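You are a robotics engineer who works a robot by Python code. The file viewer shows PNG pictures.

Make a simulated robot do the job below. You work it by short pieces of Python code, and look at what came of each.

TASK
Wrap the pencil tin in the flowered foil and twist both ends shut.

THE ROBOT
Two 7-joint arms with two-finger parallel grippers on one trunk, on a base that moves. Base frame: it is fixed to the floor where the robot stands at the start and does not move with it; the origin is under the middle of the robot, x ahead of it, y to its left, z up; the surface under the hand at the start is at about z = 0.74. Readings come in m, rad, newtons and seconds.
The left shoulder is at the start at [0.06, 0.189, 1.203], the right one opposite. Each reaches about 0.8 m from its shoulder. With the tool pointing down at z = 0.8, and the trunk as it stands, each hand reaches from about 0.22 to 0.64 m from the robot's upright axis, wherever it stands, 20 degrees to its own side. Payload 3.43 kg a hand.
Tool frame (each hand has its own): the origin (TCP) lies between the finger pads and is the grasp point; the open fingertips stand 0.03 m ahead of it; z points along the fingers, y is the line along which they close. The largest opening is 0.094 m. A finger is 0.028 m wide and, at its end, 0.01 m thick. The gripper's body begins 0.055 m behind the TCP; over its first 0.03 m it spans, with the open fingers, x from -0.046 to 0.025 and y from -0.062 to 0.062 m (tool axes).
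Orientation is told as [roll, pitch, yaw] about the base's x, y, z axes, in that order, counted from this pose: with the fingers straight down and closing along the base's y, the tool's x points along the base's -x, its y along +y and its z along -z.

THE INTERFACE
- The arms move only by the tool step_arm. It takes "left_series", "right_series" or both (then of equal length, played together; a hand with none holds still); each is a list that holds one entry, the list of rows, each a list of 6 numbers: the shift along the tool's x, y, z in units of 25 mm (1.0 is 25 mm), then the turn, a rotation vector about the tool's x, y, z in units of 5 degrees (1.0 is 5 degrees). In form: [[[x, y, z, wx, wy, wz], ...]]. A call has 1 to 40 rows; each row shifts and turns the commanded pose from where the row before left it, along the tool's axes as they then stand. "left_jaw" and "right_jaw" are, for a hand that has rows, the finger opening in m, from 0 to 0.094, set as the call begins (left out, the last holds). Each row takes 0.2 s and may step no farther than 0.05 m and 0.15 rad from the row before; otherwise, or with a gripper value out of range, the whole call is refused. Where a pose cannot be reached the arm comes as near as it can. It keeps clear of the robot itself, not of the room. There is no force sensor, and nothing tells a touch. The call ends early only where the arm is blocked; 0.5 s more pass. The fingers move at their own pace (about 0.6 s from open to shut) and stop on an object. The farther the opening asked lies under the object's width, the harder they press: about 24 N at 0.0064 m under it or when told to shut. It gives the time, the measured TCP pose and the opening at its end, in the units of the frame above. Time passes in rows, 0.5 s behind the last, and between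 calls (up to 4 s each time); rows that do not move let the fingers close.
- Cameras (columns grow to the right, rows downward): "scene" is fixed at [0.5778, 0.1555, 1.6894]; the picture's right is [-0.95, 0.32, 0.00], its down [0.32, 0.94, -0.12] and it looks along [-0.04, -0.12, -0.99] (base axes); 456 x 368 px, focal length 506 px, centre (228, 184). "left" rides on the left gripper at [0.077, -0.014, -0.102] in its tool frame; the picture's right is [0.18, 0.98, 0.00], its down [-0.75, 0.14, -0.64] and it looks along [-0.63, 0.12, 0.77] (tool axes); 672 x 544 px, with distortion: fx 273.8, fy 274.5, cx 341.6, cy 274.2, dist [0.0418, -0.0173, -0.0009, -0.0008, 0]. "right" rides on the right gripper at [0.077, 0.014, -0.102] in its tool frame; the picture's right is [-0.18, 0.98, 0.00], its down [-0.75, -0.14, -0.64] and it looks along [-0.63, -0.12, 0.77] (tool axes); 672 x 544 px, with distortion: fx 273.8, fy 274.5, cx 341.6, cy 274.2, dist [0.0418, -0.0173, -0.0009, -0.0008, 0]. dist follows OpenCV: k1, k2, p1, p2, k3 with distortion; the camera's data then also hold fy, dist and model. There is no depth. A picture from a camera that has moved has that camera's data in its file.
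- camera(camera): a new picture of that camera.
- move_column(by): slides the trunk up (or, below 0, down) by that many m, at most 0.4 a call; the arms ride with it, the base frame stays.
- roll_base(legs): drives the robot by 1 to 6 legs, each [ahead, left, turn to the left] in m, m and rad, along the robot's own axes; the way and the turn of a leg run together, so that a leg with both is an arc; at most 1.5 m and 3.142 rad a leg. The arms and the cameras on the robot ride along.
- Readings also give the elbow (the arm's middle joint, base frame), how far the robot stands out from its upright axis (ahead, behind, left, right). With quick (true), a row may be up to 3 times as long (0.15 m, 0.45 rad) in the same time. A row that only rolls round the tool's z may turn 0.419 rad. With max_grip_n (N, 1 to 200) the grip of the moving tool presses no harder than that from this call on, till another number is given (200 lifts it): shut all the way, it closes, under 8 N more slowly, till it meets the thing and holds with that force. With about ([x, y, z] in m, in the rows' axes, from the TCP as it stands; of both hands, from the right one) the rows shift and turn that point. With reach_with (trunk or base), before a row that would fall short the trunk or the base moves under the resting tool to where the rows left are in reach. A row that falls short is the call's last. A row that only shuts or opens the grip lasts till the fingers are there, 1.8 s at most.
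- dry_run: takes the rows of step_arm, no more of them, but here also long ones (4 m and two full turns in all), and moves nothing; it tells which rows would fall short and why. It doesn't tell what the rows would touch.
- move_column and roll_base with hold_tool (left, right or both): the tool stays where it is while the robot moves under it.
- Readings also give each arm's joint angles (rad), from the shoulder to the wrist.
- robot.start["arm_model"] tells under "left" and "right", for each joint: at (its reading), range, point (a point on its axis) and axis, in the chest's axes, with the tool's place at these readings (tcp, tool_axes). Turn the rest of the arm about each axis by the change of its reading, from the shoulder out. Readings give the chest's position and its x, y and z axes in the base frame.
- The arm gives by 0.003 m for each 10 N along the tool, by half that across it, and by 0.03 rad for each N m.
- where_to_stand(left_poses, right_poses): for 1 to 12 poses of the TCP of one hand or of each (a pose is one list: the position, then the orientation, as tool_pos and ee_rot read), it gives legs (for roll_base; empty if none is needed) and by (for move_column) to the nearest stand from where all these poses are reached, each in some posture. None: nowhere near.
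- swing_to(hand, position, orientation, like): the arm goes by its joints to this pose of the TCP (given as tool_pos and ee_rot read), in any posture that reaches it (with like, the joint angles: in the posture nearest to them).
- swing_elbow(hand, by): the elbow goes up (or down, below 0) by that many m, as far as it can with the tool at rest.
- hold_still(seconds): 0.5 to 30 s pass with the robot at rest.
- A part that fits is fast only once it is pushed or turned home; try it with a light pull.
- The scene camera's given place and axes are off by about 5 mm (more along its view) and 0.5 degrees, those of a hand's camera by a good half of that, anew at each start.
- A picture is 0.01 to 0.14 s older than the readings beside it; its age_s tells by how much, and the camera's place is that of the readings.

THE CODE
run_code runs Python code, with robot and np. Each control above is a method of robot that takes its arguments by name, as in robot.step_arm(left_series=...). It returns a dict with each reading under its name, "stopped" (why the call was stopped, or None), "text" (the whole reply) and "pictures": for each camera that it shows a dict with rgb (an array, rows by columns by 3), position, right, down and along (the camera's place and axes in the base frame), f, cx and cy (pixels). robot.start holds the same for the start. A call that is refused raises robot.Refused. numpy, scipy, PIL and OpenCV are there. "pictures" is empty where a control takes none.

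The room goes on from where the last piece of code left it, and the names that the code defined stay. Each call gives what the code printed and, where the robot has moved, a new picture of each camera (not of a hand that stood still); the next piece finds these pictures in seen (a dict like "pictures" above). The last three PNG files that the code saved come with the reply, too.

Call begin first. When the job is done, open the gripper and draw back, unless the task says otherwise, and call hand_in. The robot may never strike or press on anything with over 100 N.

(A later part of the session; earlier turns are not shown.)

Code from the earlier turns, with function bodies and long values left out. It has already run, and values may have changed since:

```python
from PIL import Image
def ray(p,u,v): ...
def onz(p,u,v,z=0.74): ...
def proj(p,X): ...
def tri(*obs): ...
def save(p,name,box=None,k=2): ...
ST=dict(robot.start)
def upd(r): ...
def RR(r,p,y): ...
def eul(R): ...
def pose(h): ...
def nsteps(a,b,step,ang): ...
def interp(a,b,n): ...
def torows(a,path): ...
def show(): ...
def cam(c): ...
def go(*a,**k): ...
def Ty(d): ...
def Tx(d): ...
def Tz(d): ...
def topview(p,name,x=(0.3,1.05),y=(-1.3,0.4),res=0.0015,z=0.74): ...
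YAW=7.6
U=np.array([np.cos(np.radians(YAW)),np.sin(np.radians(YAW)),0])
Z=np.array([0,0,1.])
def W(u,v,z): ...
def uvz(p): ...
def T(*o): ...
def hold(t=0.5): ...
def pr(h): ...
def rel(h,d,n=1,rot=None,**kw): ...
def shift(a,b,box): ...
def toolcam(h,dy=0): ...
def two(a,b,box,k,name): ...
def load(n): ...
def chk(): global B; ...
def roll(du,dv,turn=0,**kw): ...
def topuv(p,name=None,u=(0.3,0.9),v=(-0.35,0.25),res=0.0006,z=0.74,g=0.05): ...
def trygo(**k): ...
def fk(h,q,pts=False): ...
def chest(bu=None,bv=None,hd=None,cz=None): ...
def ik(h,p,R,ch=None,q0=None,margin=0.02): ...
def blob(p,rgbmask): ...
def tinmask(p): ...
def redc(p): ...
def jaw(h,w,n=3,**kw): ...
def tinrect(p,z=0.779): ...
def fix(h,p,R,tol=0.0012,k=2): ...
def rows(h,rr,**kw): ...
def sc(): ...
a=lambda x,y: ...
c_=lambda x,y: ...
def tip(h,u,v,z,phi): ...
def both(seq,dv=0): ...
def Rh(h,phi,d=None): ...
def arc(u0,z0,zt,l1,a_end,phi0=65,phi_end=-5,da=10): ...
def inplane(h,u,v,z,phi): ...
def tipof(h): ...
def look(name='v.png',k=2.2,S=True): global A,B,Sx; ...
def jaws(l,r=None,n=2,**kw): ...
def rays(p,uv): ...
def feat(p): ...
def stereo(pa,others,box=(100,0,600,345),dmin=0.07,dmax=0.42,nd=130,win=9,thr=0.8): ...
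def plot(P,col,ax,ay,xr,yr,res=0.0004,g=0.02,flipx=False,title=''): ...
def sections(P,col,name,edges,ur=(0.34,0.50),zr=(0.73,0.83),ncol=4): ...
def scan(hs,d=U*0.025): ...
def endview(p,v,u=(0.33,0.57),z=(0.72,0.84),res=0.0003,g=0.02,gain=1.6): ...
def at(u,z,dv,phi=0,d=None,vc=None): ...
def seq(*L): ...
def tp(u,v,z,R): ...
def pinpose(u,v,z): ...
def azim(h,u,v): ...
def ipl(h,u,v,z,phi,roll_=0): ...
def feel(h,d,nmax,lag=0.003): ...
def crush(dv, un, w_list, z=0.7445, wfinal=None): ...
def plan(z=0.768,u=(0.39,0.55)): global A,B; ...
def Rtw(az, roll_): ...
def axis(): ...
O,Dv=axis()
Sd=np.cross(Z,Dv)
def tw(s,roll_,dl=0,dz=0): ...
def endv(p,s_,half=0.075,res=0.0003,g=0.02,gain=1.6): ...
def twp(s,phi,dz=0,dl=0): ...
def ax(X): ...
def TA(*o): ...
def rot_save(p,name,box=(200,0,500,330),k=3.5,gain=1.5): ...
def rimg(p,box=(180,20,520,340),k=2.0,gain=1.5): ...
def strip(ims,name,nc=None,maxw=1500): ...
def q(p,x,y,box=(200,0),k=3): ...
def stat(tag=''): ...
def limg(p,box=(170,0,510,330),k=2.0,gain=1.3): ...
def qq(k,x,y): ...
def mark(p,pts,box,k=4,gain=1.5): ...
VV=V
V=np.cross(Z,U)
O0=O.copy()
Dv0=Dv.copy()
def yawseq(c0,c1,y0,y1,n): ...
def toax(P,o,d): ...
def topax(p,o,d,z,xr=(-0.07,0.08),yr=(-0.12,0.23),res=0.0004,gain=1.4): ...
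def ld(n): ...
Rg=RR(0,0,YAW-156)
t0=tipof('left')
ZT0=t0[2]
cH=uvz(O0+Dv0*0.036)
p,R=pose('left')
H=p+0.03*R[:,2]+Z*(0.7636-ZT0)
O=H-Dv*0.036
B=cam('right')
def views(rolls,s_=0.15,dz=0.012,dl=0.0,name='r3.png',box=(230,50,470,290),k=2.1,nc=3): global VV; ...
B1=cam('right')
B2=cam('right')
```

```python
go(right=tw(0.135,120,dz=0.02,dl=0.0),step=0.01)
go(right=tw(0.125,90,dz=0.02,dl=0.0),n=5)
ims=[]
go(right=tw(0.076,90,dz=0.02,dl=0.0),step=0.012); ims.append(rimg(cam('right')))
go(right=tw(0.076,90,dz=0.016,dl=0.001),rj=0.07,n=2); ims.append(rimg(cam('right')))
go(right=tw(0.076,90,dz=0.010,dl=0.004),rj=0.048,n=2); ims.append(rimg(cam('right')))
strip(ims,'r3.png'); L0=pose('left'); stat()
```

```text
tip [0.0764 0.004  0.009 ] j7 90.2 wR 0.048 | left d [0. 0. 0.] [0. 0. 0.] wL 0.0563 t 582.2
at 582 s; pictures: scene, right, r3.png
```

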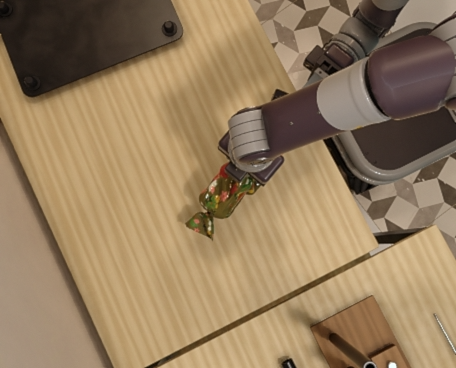

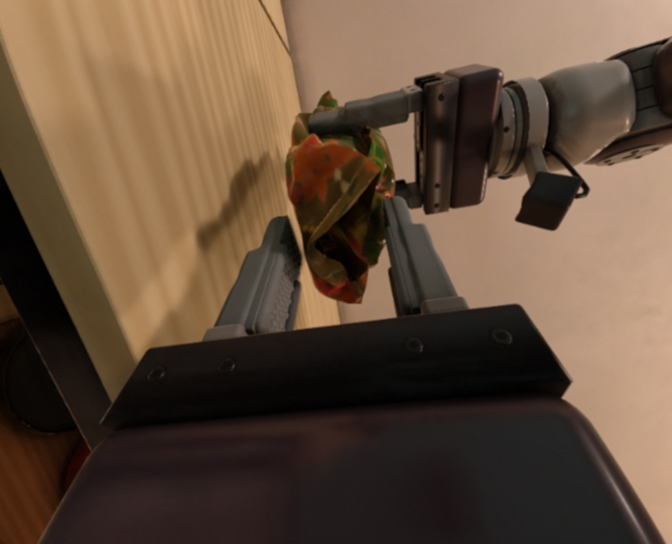

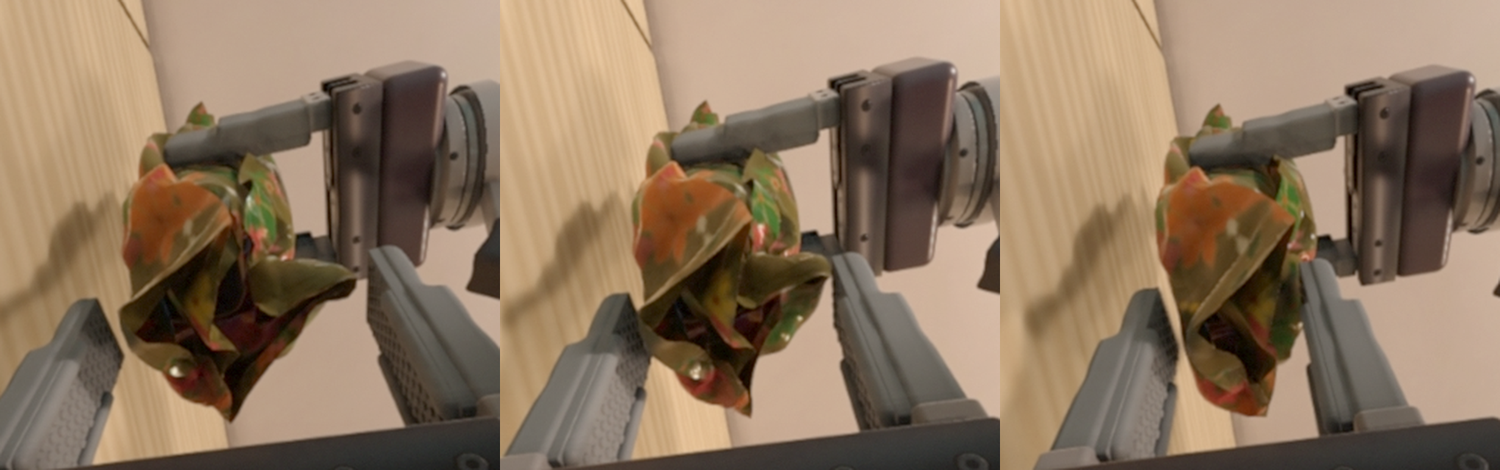

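```python
ims=[]; iml=[]
go(right=tw(0.075,90,dz=0.006,dl=0.007),rj=0.028,n=2); ims.append(rimg(cam('right')))
go(right=tw(0.075,90,dz=0.004,dl=0.007),rj=0.012,n=2); print(jaw('right',0.0,3)); ims.append(rimg(cam('right'))); iml.append(limg(cam('left'),box=(230,0,570,330))); stat()
go(right=tw(0.083,90,dz=0.002,dl=0.004),n=3); stat(); iml.append(limg(cam('left'),box=(230,0,570,330)))
go(right=tw(0.089,90,dz=0.0,dl=0.002),n=3); stat(); ims.append(rimg(cam('right'))); iml.append(limg(cam('left'),box=(230,0,570,330)))
strip(ims,'r3.png'); strip(iml,'l3.png')
```

```text
0.0061
 tip [0.0769 0.006  0.0065] j7 90.2 wR 0.0061 | left d [0.0001 0.0001 0.0001] [0. 0. 0.] wL 0.0563 t 589.5
  off right [ 0.0008  0.0033 -0.002 ] 0.3
 tip [0.0806 0.0064 0.0002] j7 90.4 wR 0.0061 | left d [0.0003 0.0001 0.0001] [-0.06  0.1   0.  ] wL 0.0563 t 590.7
 tip [ 0.0895  0.0027 -0.0006] j7 90.6 wR 0.0061 | left d [0.0005 0.     0.0001] [-0.06  0.1   0.06] wL 0.0563 t 592.0
at 592 s; pictures: scene, right, r3.png, l3.png
```

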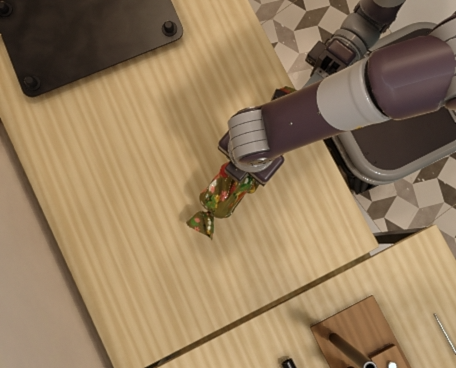

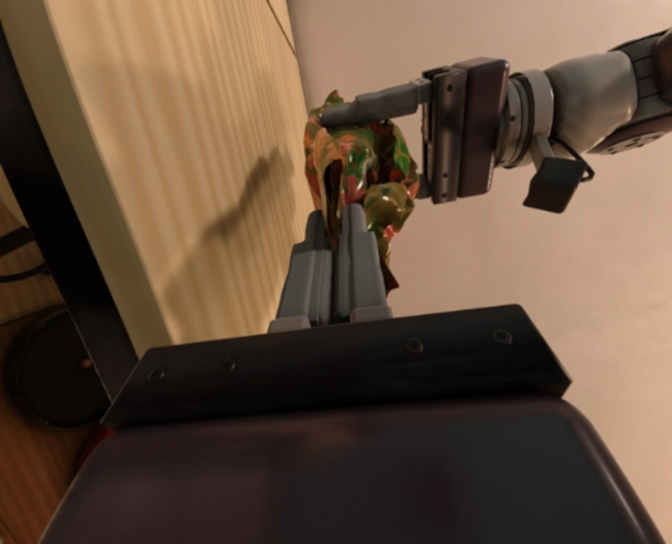

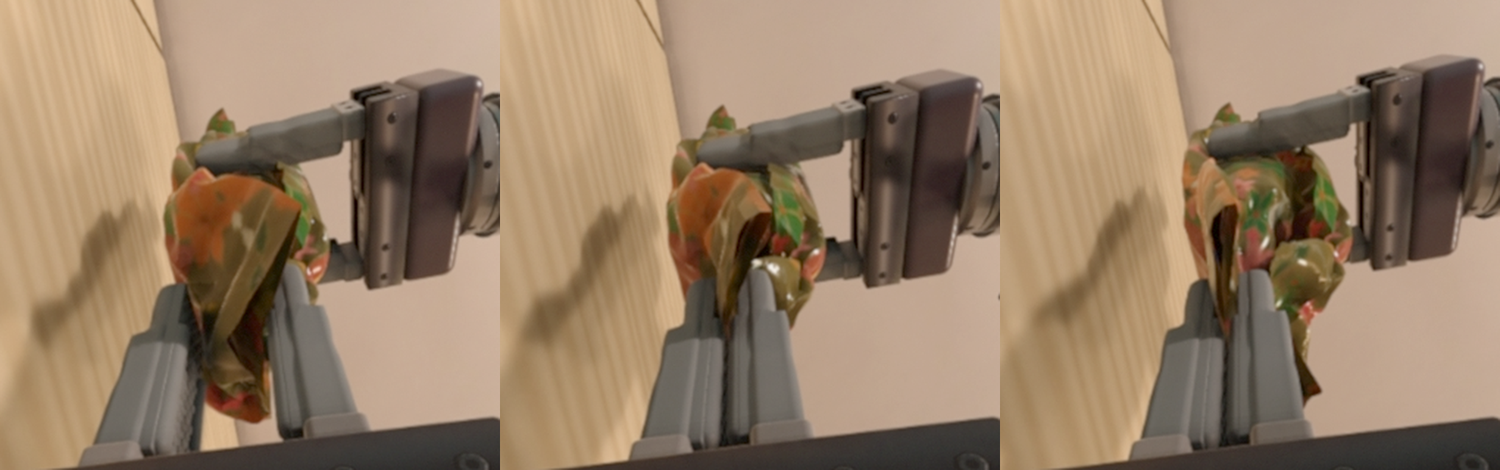

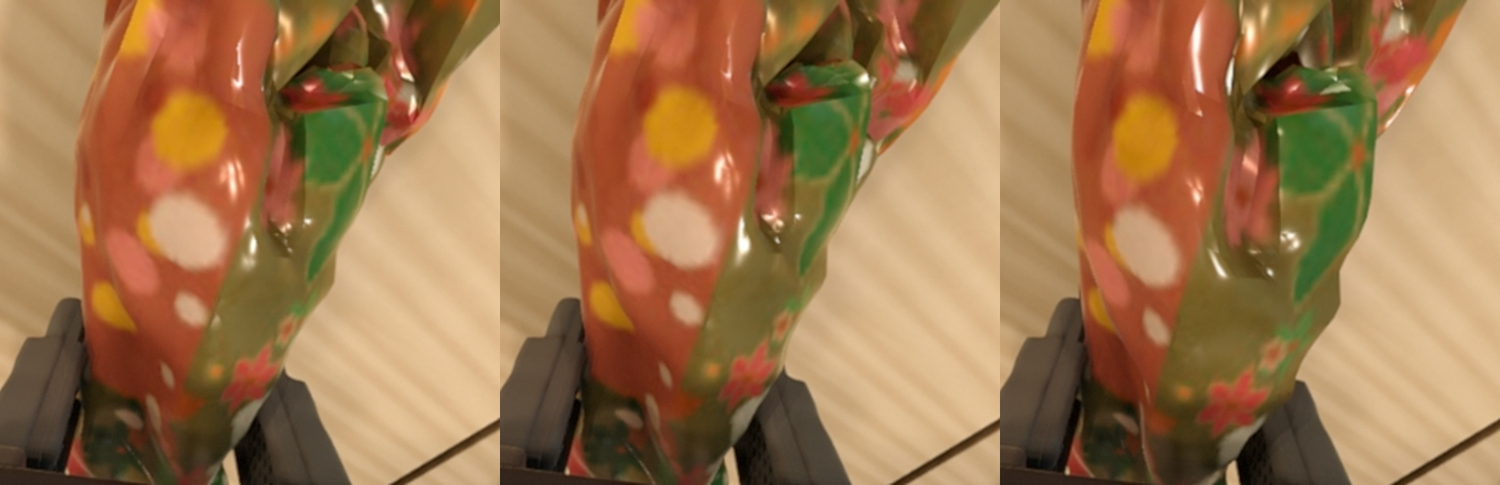

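```python
B0=cam('right')
jaw('right',0.025,2)
go(right=tw(0.15,90,dz=0.0,dl=0.002),step=0.015); jaw('right',0.08,1)
views((90,165,30,-60),s_=0.15,dz=0.012,k=3,nc=2)
strip([Image.fromarray(endv(VV[k],0.105,half=0.075,res=0.0003)) for k in VV],'e.png',nc=2)
A=cam('left'); rot_save(A,'l.png',box=(230,0,570,330),k=2.5,gain=1.4)
```

```text
off right [ 0.0018 -0.0037  0.0005] 0.2
  off right [ 0.0019 -0.0021  0.0037] 0.2
at 610 s; pictures: scene, right, r3.png, e.png, l.png
```

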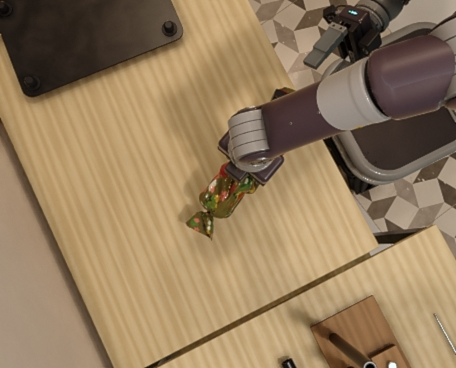

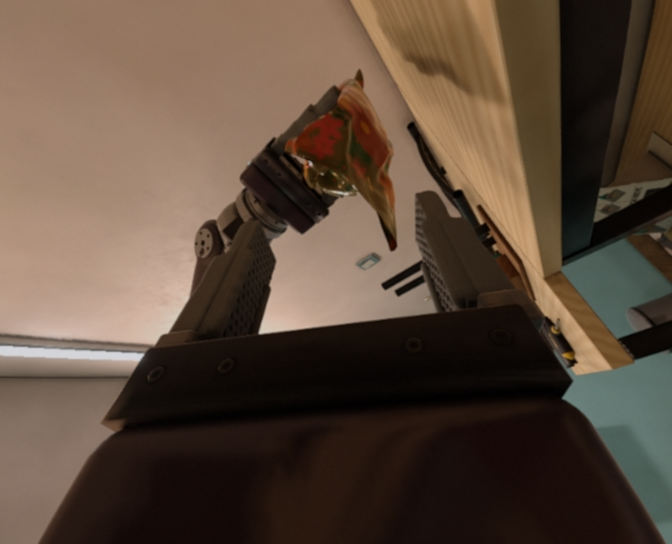

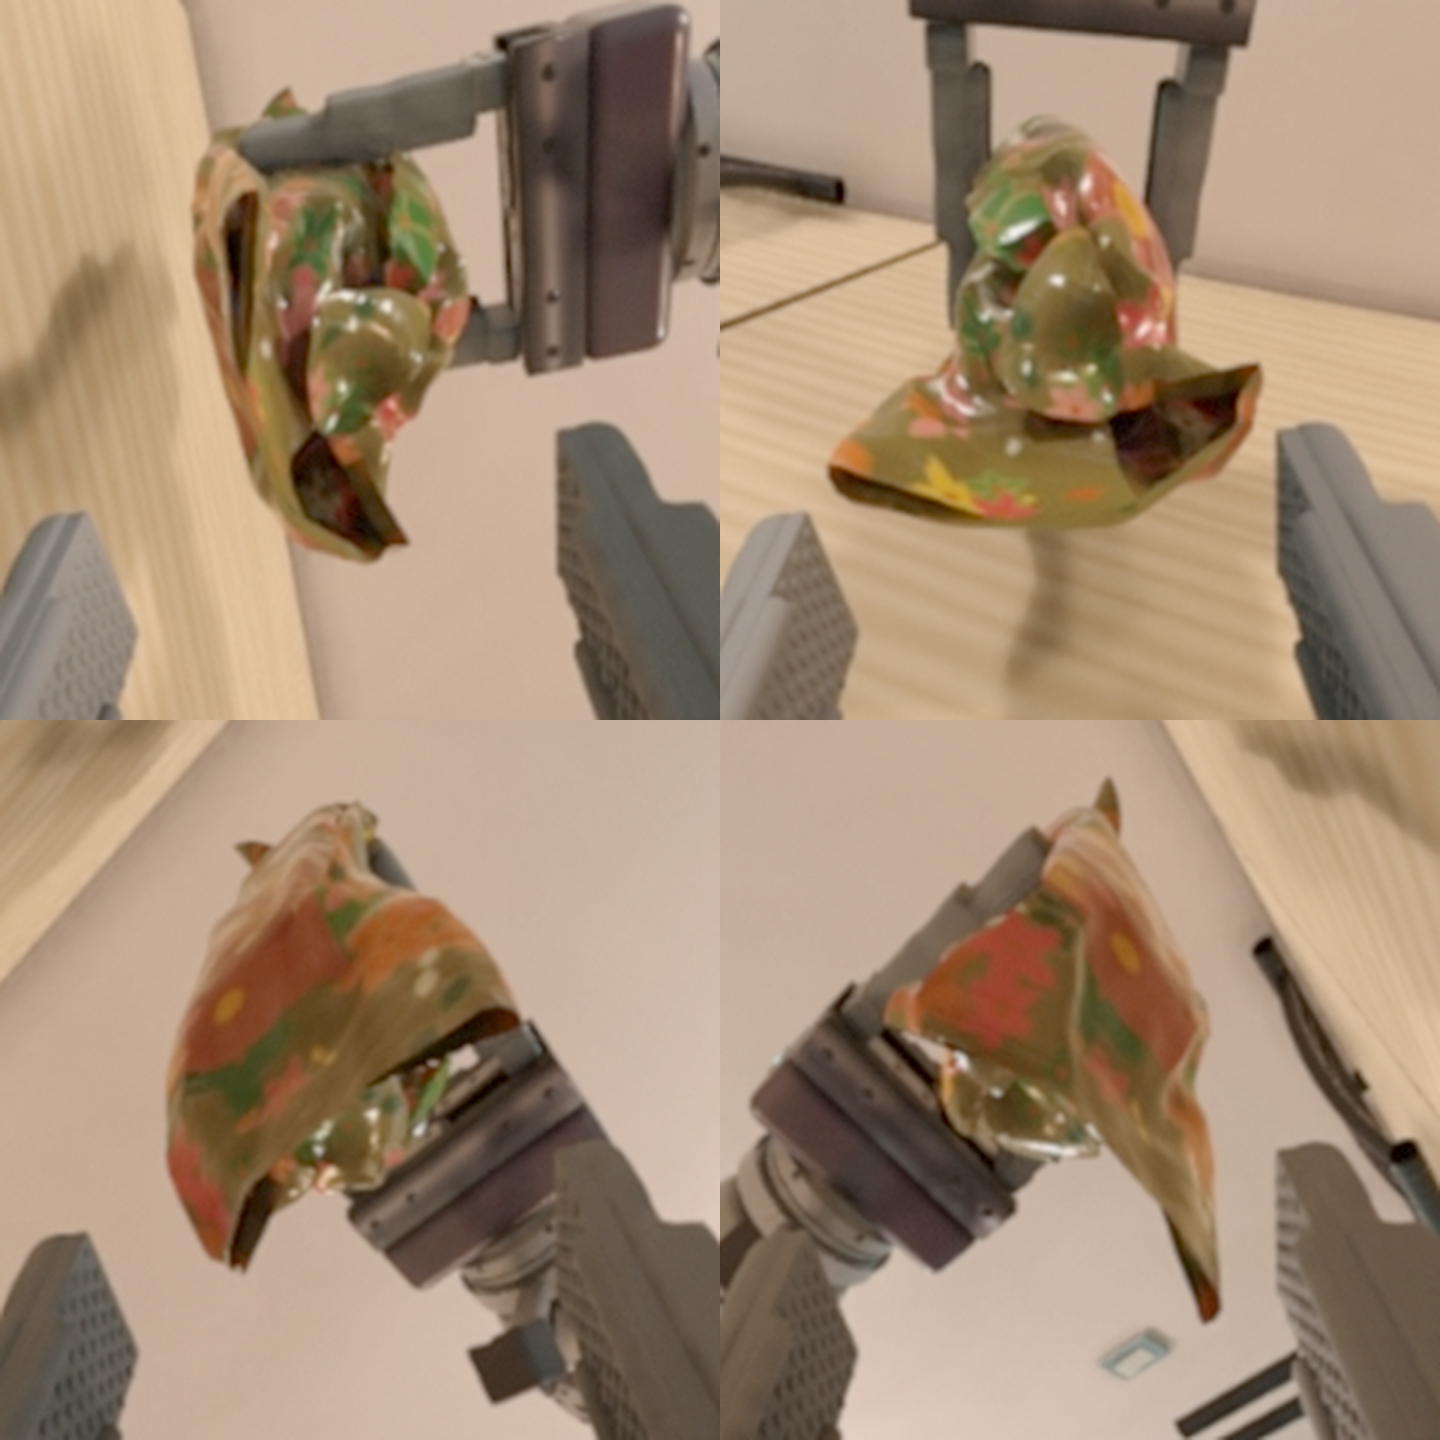

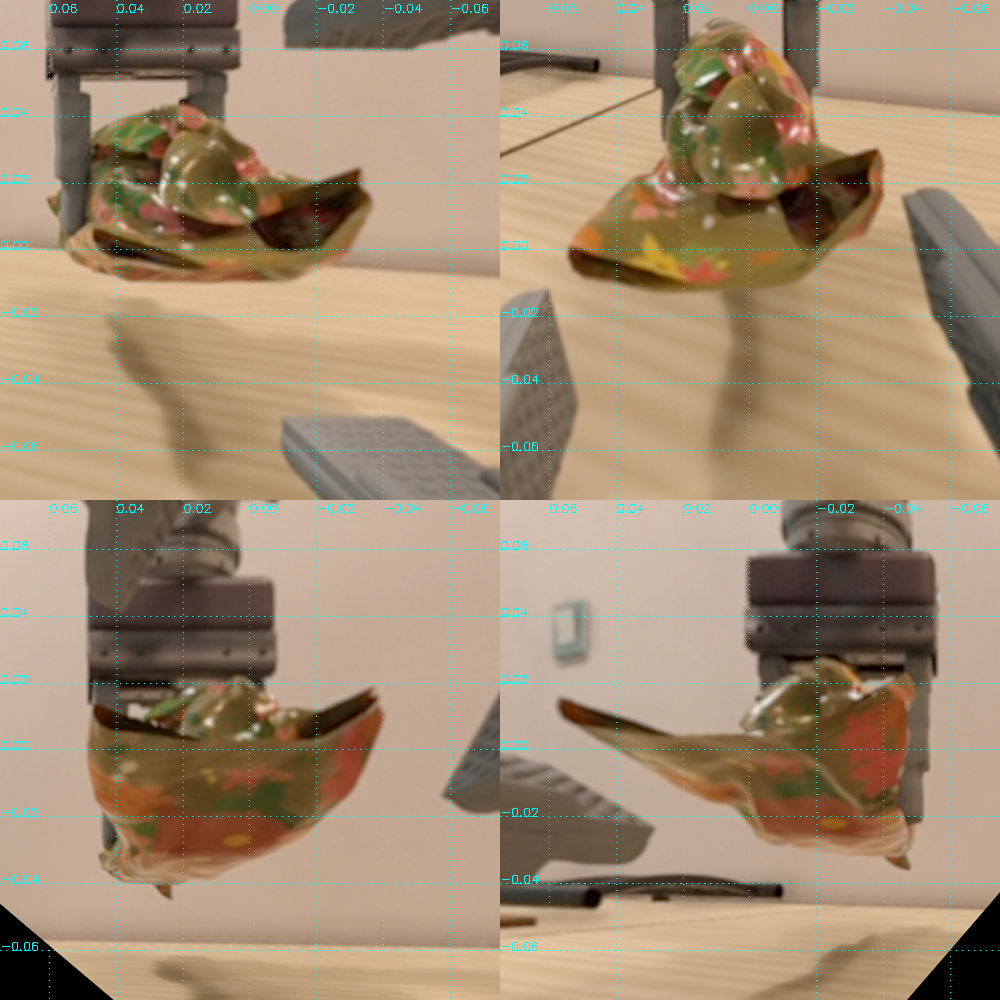

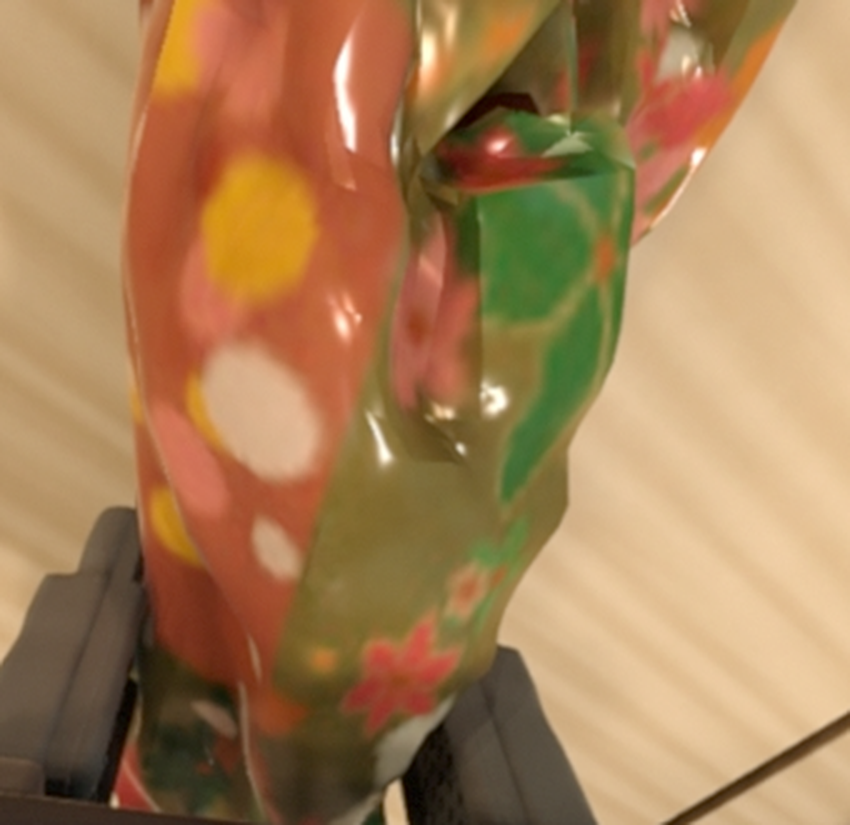

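```python
def qq(k,x,y,box=(230,50),kk=3,tile=720): return (VV[k],box[0]+(x%tile)/kk,box[1]+(y%tile)/kk)
print('fan left',TA(qq(90,240,193),qq(165,830,470),qq(-60,1210,1318)))
print('fan right',TA(qq(90,408,543),qq(165,1258,365),qq(30,243,1268)))
print('teal',TA(qq(90,352,300),qq(165,1020,325)))
print('pink',TA(qq(90,322,385),qq(165,1005,378)))
print('orange dot',TA(qq(90,370,380),qq(165,1075,350)))
go(right=tw(0.14,-165,dz=0.02),n=15); C1=cam('right')
go(right=tw(0.14,-165,dz=0.02,dl=-0.02),n=2); C2=cam('right')
go(right=tw(0.14,-165,dz=0.04,dl=-0.01),n=2); C3=cam('right')
P1,c1_=stereo(C3,[C1,C2],box=(230,60,470,320),dmin=0.10,dmax=0.33,nd=140,win=7,thr=0.7)
def toslz(P):
    X=P[:,0:1]*U+P[:,1:2]*V+P[:,2:3]*Z-O; return np.stack([-(X@Sd),-(X@Dv),X[:,2]],1)
Q=toslz(P1)
Image.fromarray(np.hstack([plot(Q,c1_,0,1,(-0.07,0.06),(-0.04,0.14),res=0.0003,title='x=-l , s'),plot(Q[np.abs(Q[:,0])<0.015],c1_[np.abs(Q[:,0])<0.015],2,1,(-0.03,0.07),(-0.04,0.14),res=0.0003,title='z , s')])).save('sec.png')
rot_save(C3,'r2.png',box=(250,110,450,310),k=5,gain=1.6)
```

```text
fan left (array([0.1201, 0.0489, 0.0073]), [0.002, 0.001, 0.0025])
fan right (array([ 0.0888, -0.0431,  0.0243]), [0.0003, 0.0004, 0.0007])
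teal (array([0.0594, 0.0125, 0.0197]), [0.0005, 0.0005])
pink (array([0.0996, 0.0114, 0.016 ]), [0.0062, 0.0062])
orange dot (array([ 0.079 , -0.0011,  0.0213]), [0.0003, 0.0003])
  off right [-0.0025  0.0027 -0.0002] 0.2
  off right [ 0.0001 -0.004  -0.0012] 0.6
at 615 s; pictures: scene, right, sec.png, r2.png
```

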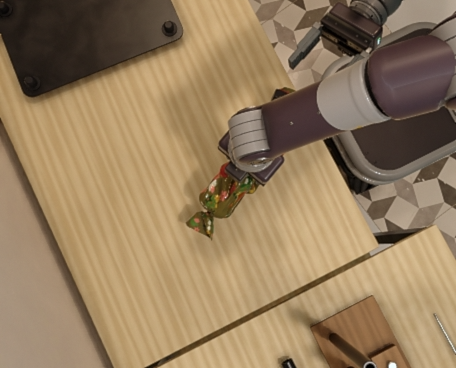

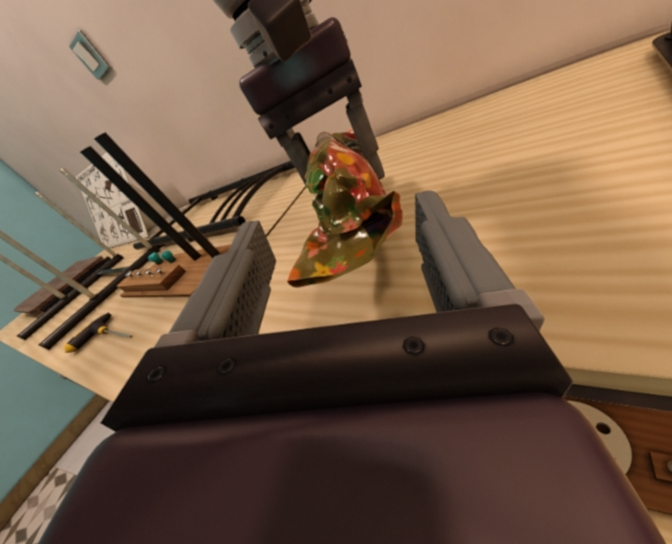

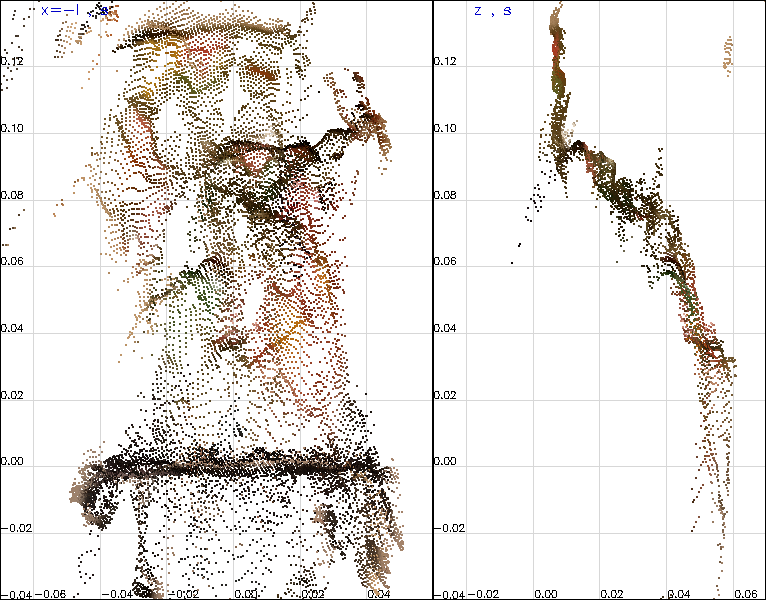

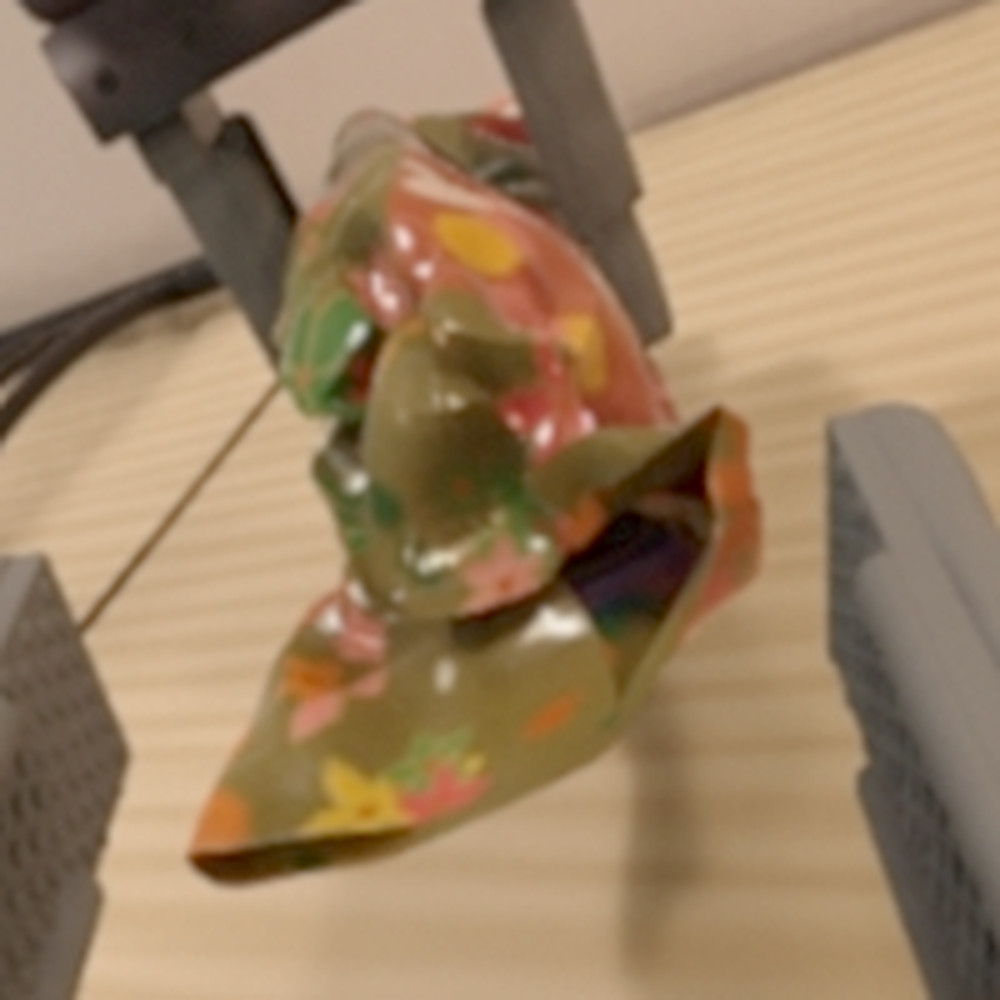

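```python
go(right=tw(0.15,-165,dz=0.02),n=2)
for ro in (-60,50,160): go(right=tw(0.15,ro,dz=0.02),n=14)
ims=[]; bx=(230,70,470,330)
go(right=tw(0.11,160,dz=0.032),rj=0.046,step=0.012); ims.append(rimg(cam('right'),bx))
go(right=tw(0.08,160,dz=0.032),step=0.01); ims.append(rimg(cam('right'),bx))
go(right=tw(0.06,160,dz=0.032),step=0.007); ims.append(rimg(cam('right'),bx)); stat()
strip(ims,'r3.png'); A=cam('left'); rot_save(A,'l.png',box=(230,0,570,330),k=2.5,gain=1.4)
```

```text
tip [0.06   0.0006 0.0339] j7 160.1 wR 0.0455 | left d [-0.0001  0.     -0.0001] [-0.08  0.02 -0.  ] wL 0.0563 t 629.5
at 630 s; pictures: scene, right, r3.png, l.png
```

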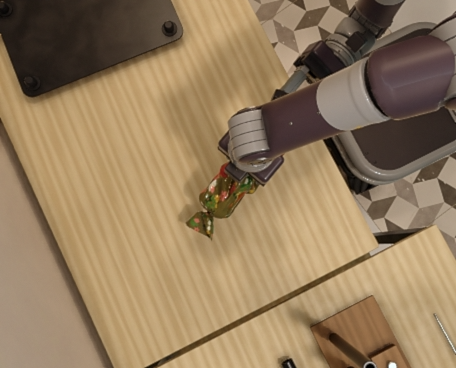

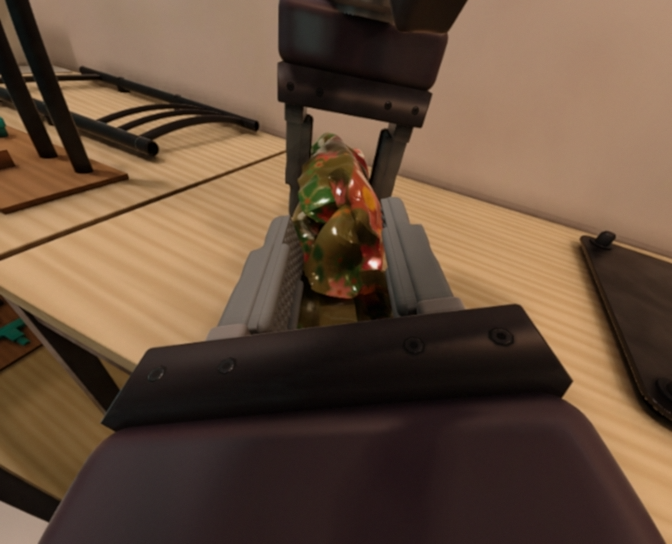

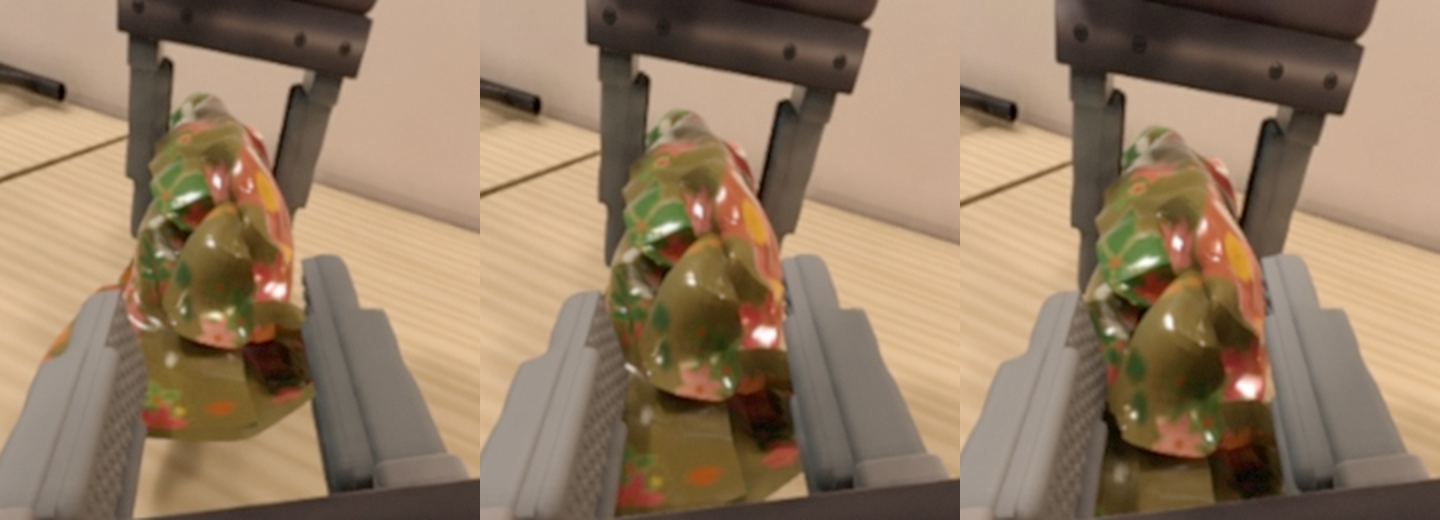

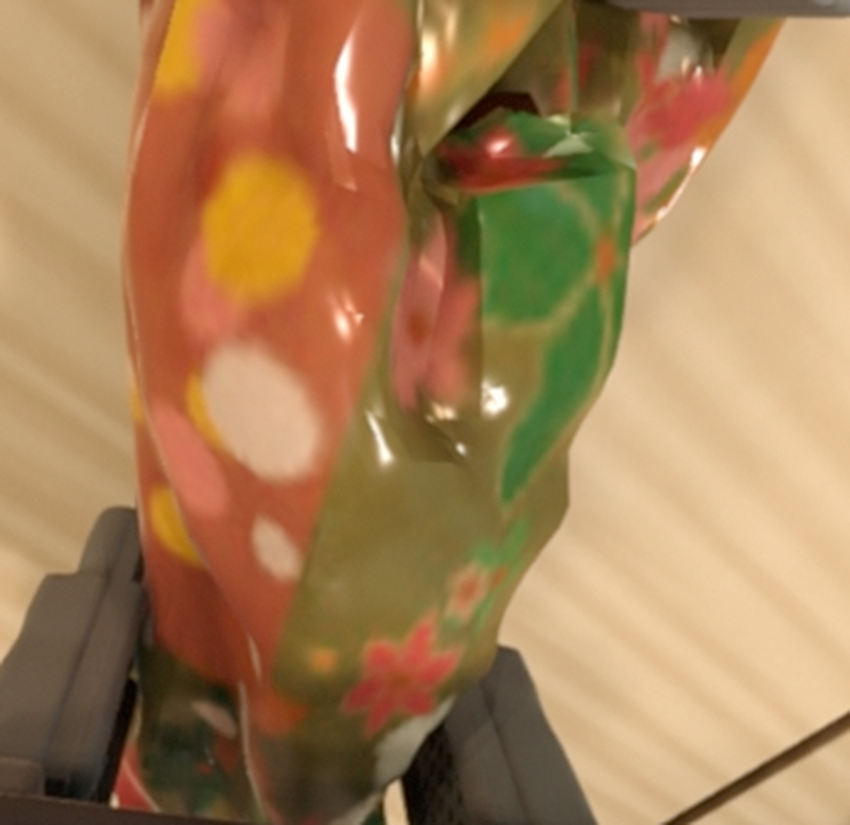

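```python
ims=[]; iml=[]; bl=(230,0,570,330)
go(right=tw(0.060,160,dz=0.029,dl=0.003),rj=0.02,n=3); ims.append(rimg(cam('right'),bx))
print(jaw('right',0.0,4)); L0=pose('left'); ims.append(rimg(cam('right'),bx)); stat(); iml.append(limg(cam('left'),bl))
go(right=tw(0.072,160,dz=0.027,dl=0.006),n=3); stat(); iml.append(limg(cam('left'),bl))
go(right=tw(0.082,155,dz=0.024,dl=0.009),n=3); stat(); ims.append(rimg(cam('right'),bx)); iml.append(limg(cam('left'),bl))
strip(ims,'r3.png'); strip(iml,'l3.png')
```

```text
0.002
 tip [0.0596 0.0016 0.0269] j7 160.2 wR 0.002 | left d [0. 0. 0.] [0. 0. 0.] wL 0.0563 t 636.3
 tip [0.0734 0.0074 0.0259] j7 160.4 wR 0.002 | left d [ 0.0007 -0.0003 -0.0001] [ 0.04  0.16 -0.23] wL 0.0563 t 637.2
  off right [0.0032 0.0019 0.002 ] 0.5
 tip [0.0783 0.009  0.0261] j7 155.0 wR 0.002 | left d [0.0012 0.0008 0.0004] [-0.11  0.07 -0.46] wL 0.0563 t 638.4
at 638 s; pictures: scene, right, r3.png, l3.png
```

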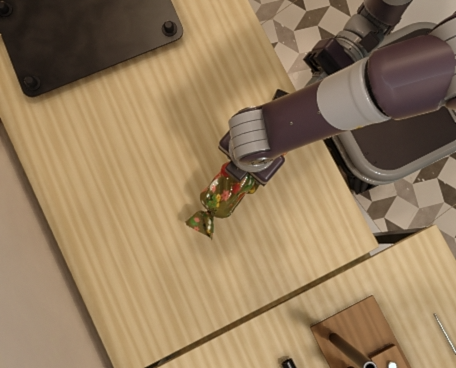

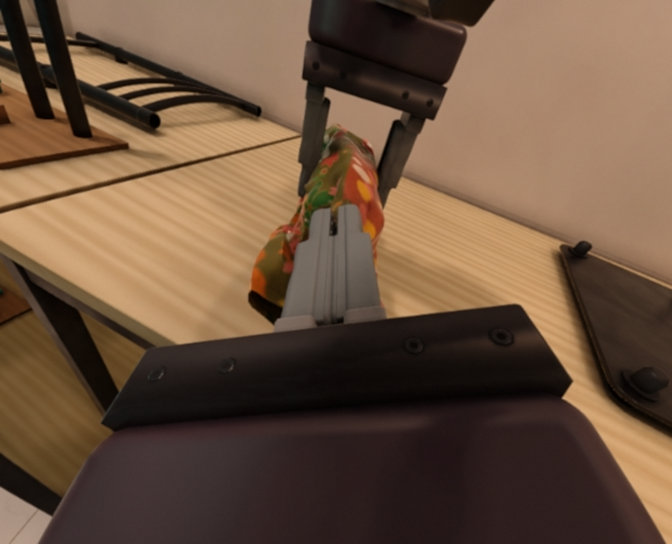

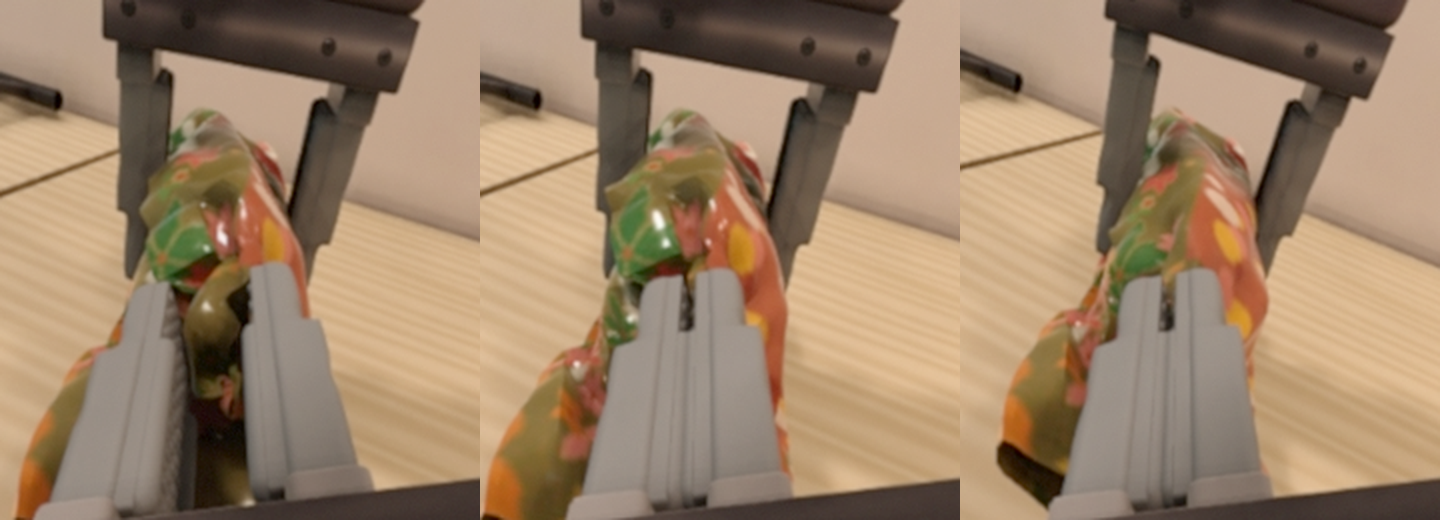

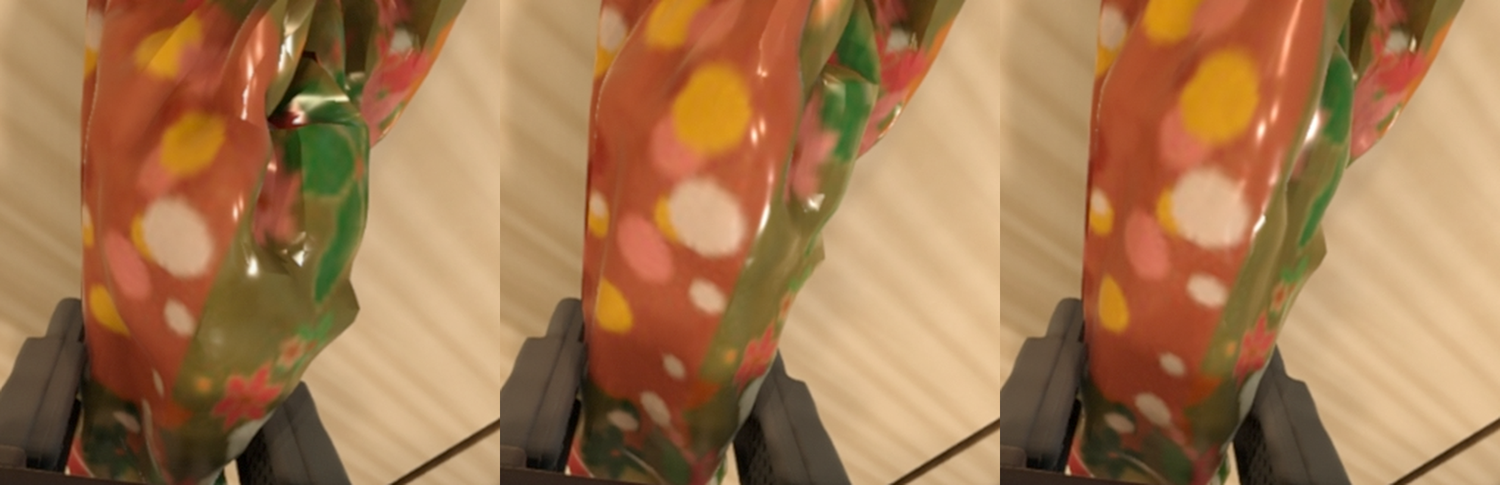

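```python
go(right=tw(0.079,135,dz=0.018,dl=0.014),n=4); stat()
go(right=tw(0.077,115,dz=0.011,dl=0.018),n=4); stat(); A=cam('left'); rot_save(A,'l.png',box=(230,0,570,330),k=2.5,gain=1.4)
jaw('right',0.012,2)
go(right=tw(0.11,115,dz=0.018,dl=0.015),step=0.008)
go(right=tw(0.15,115,dz=0.02,dl=0.0),step=0.012); jaw('right',0.08,1)
views((165,115,75),s_=0.15,dz=0.015,k=2.1,nc=3)
strip([Image.fromarray(endv(VV[k],0.105,half=0.075,res=0.0003)) for k in VV],'e.png',nc=3)
```

```text
tip [0.0793 0.0144 0.0178] j7 135.8 wR 0.0021 | left d [0.0014 0.0011 0.0001] [ 0.09  0.19 -0.63] wL 0.0563 t 639.7
 tip [0.0775 0.0178 0.0118] j7 115.6 wR 0.002 | left d [0.0007 0.0006 0.0004] [-0.02 -0.08 -0.34] wL 0.0563 t 640.8
at 655 s; pictures: scene, right, l.png, r3.png, e.png
```

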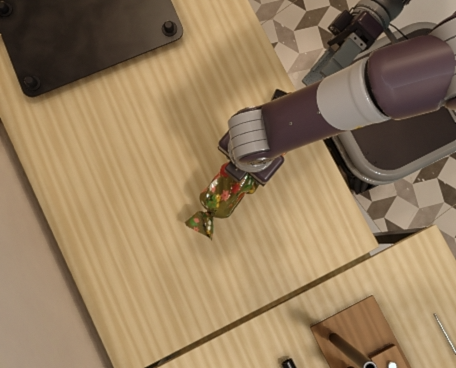

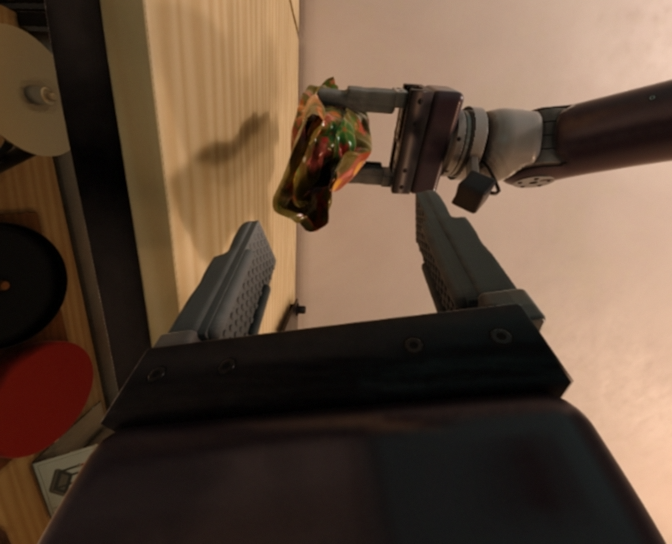

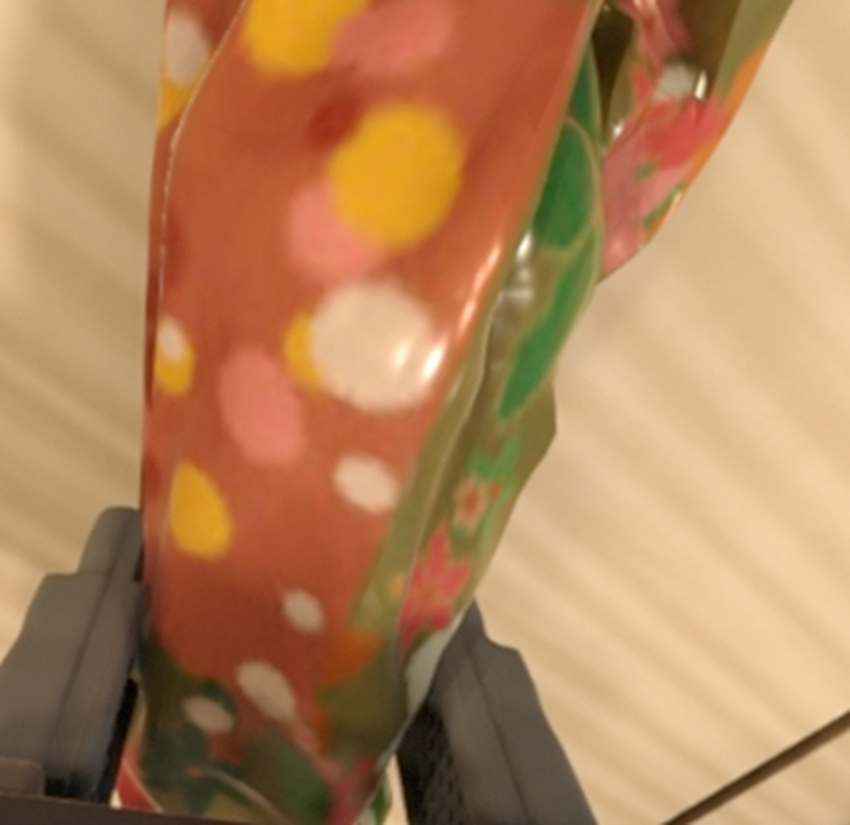

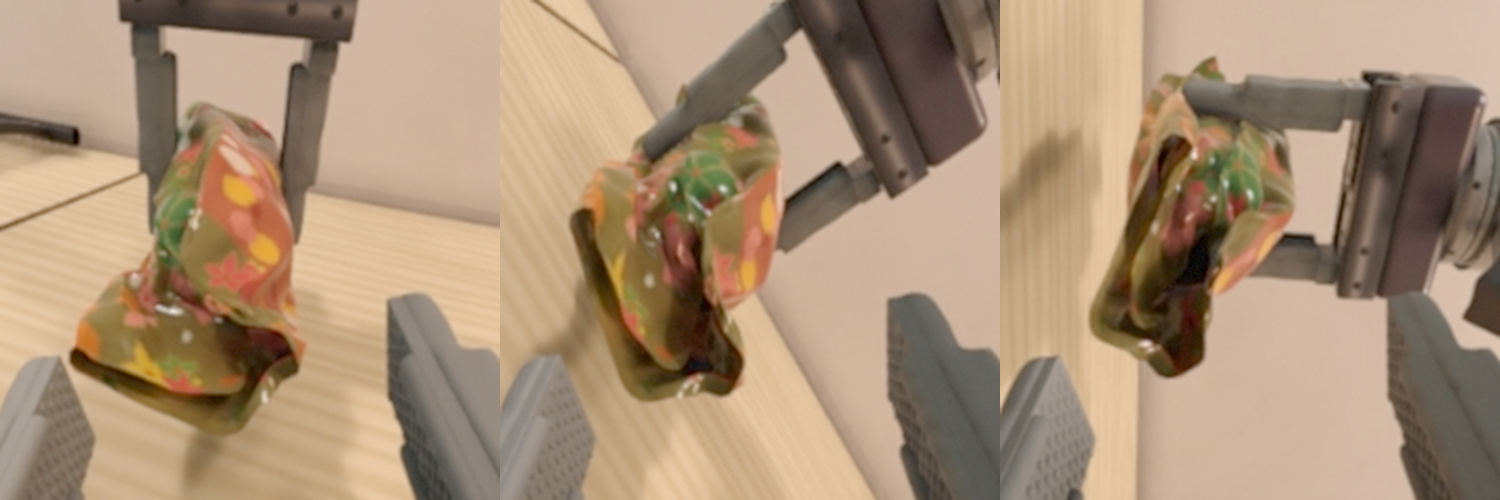

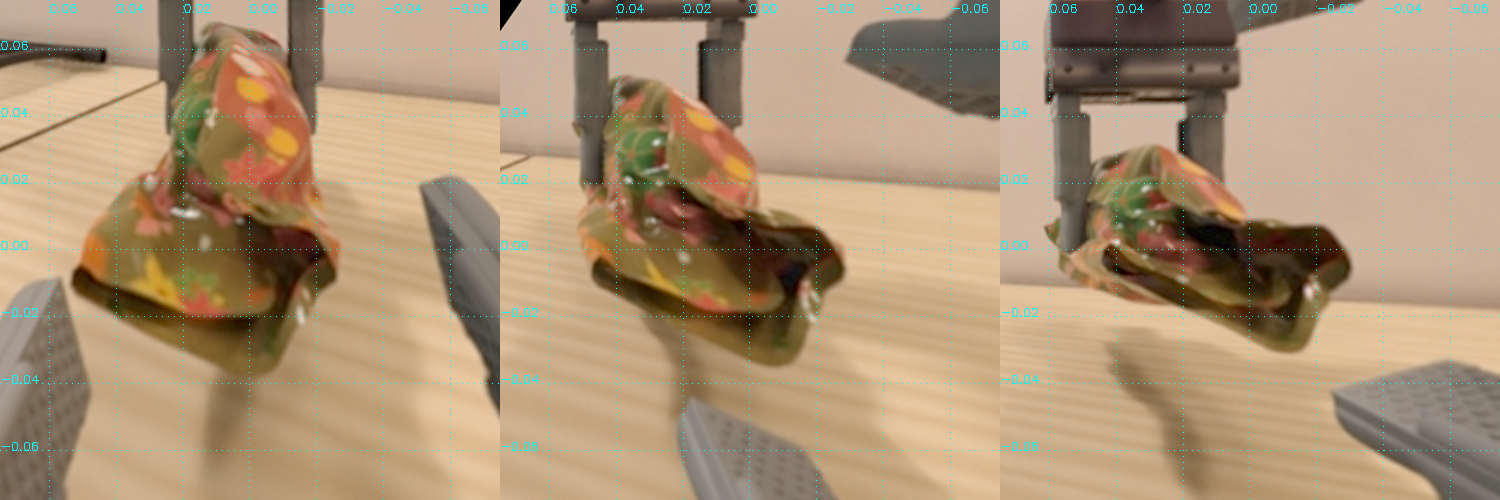

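```python
ims=[]
go(right=tw(0.14,100,dz=0.0,dl=0.002),rj=0.09,n=4)
go(right=tw(0.072,100,dz=0.0,dl=0.002),step=0.012); ims.append(rimg(cam('right'),bx))
go(right=tw(0.072,100,dz=0.006,dl=0.002),rj=0.055,n=2); ims.append(rimg(cam('right'),bx))
go(right=tw(0.072,100,dz=0.011,dl=0.002),rj=0.028,n=2); ims.append(rimg(cam('right'),bx))
go(right=tw(0.072,100,dz=0.012,dl=0.002),rj=0.014,n=2); ims.append(rimg(cam('right'),bx))
print(jaw('right',0.0,3)); ims.append(rimg(cam('right'),bx)); L0=pose('left'); stat()
strip(ims,'r3.png',nc=3)
```

```text
0.0062
 tip [0.071  0.004  0.0126] j7 99.9 wR 0.0062 | left d [0. 0. 0.] [0. 0. 0.] wL 0.0563 t 665.2
at 665 s; pictures: scene, right, r3.png
```

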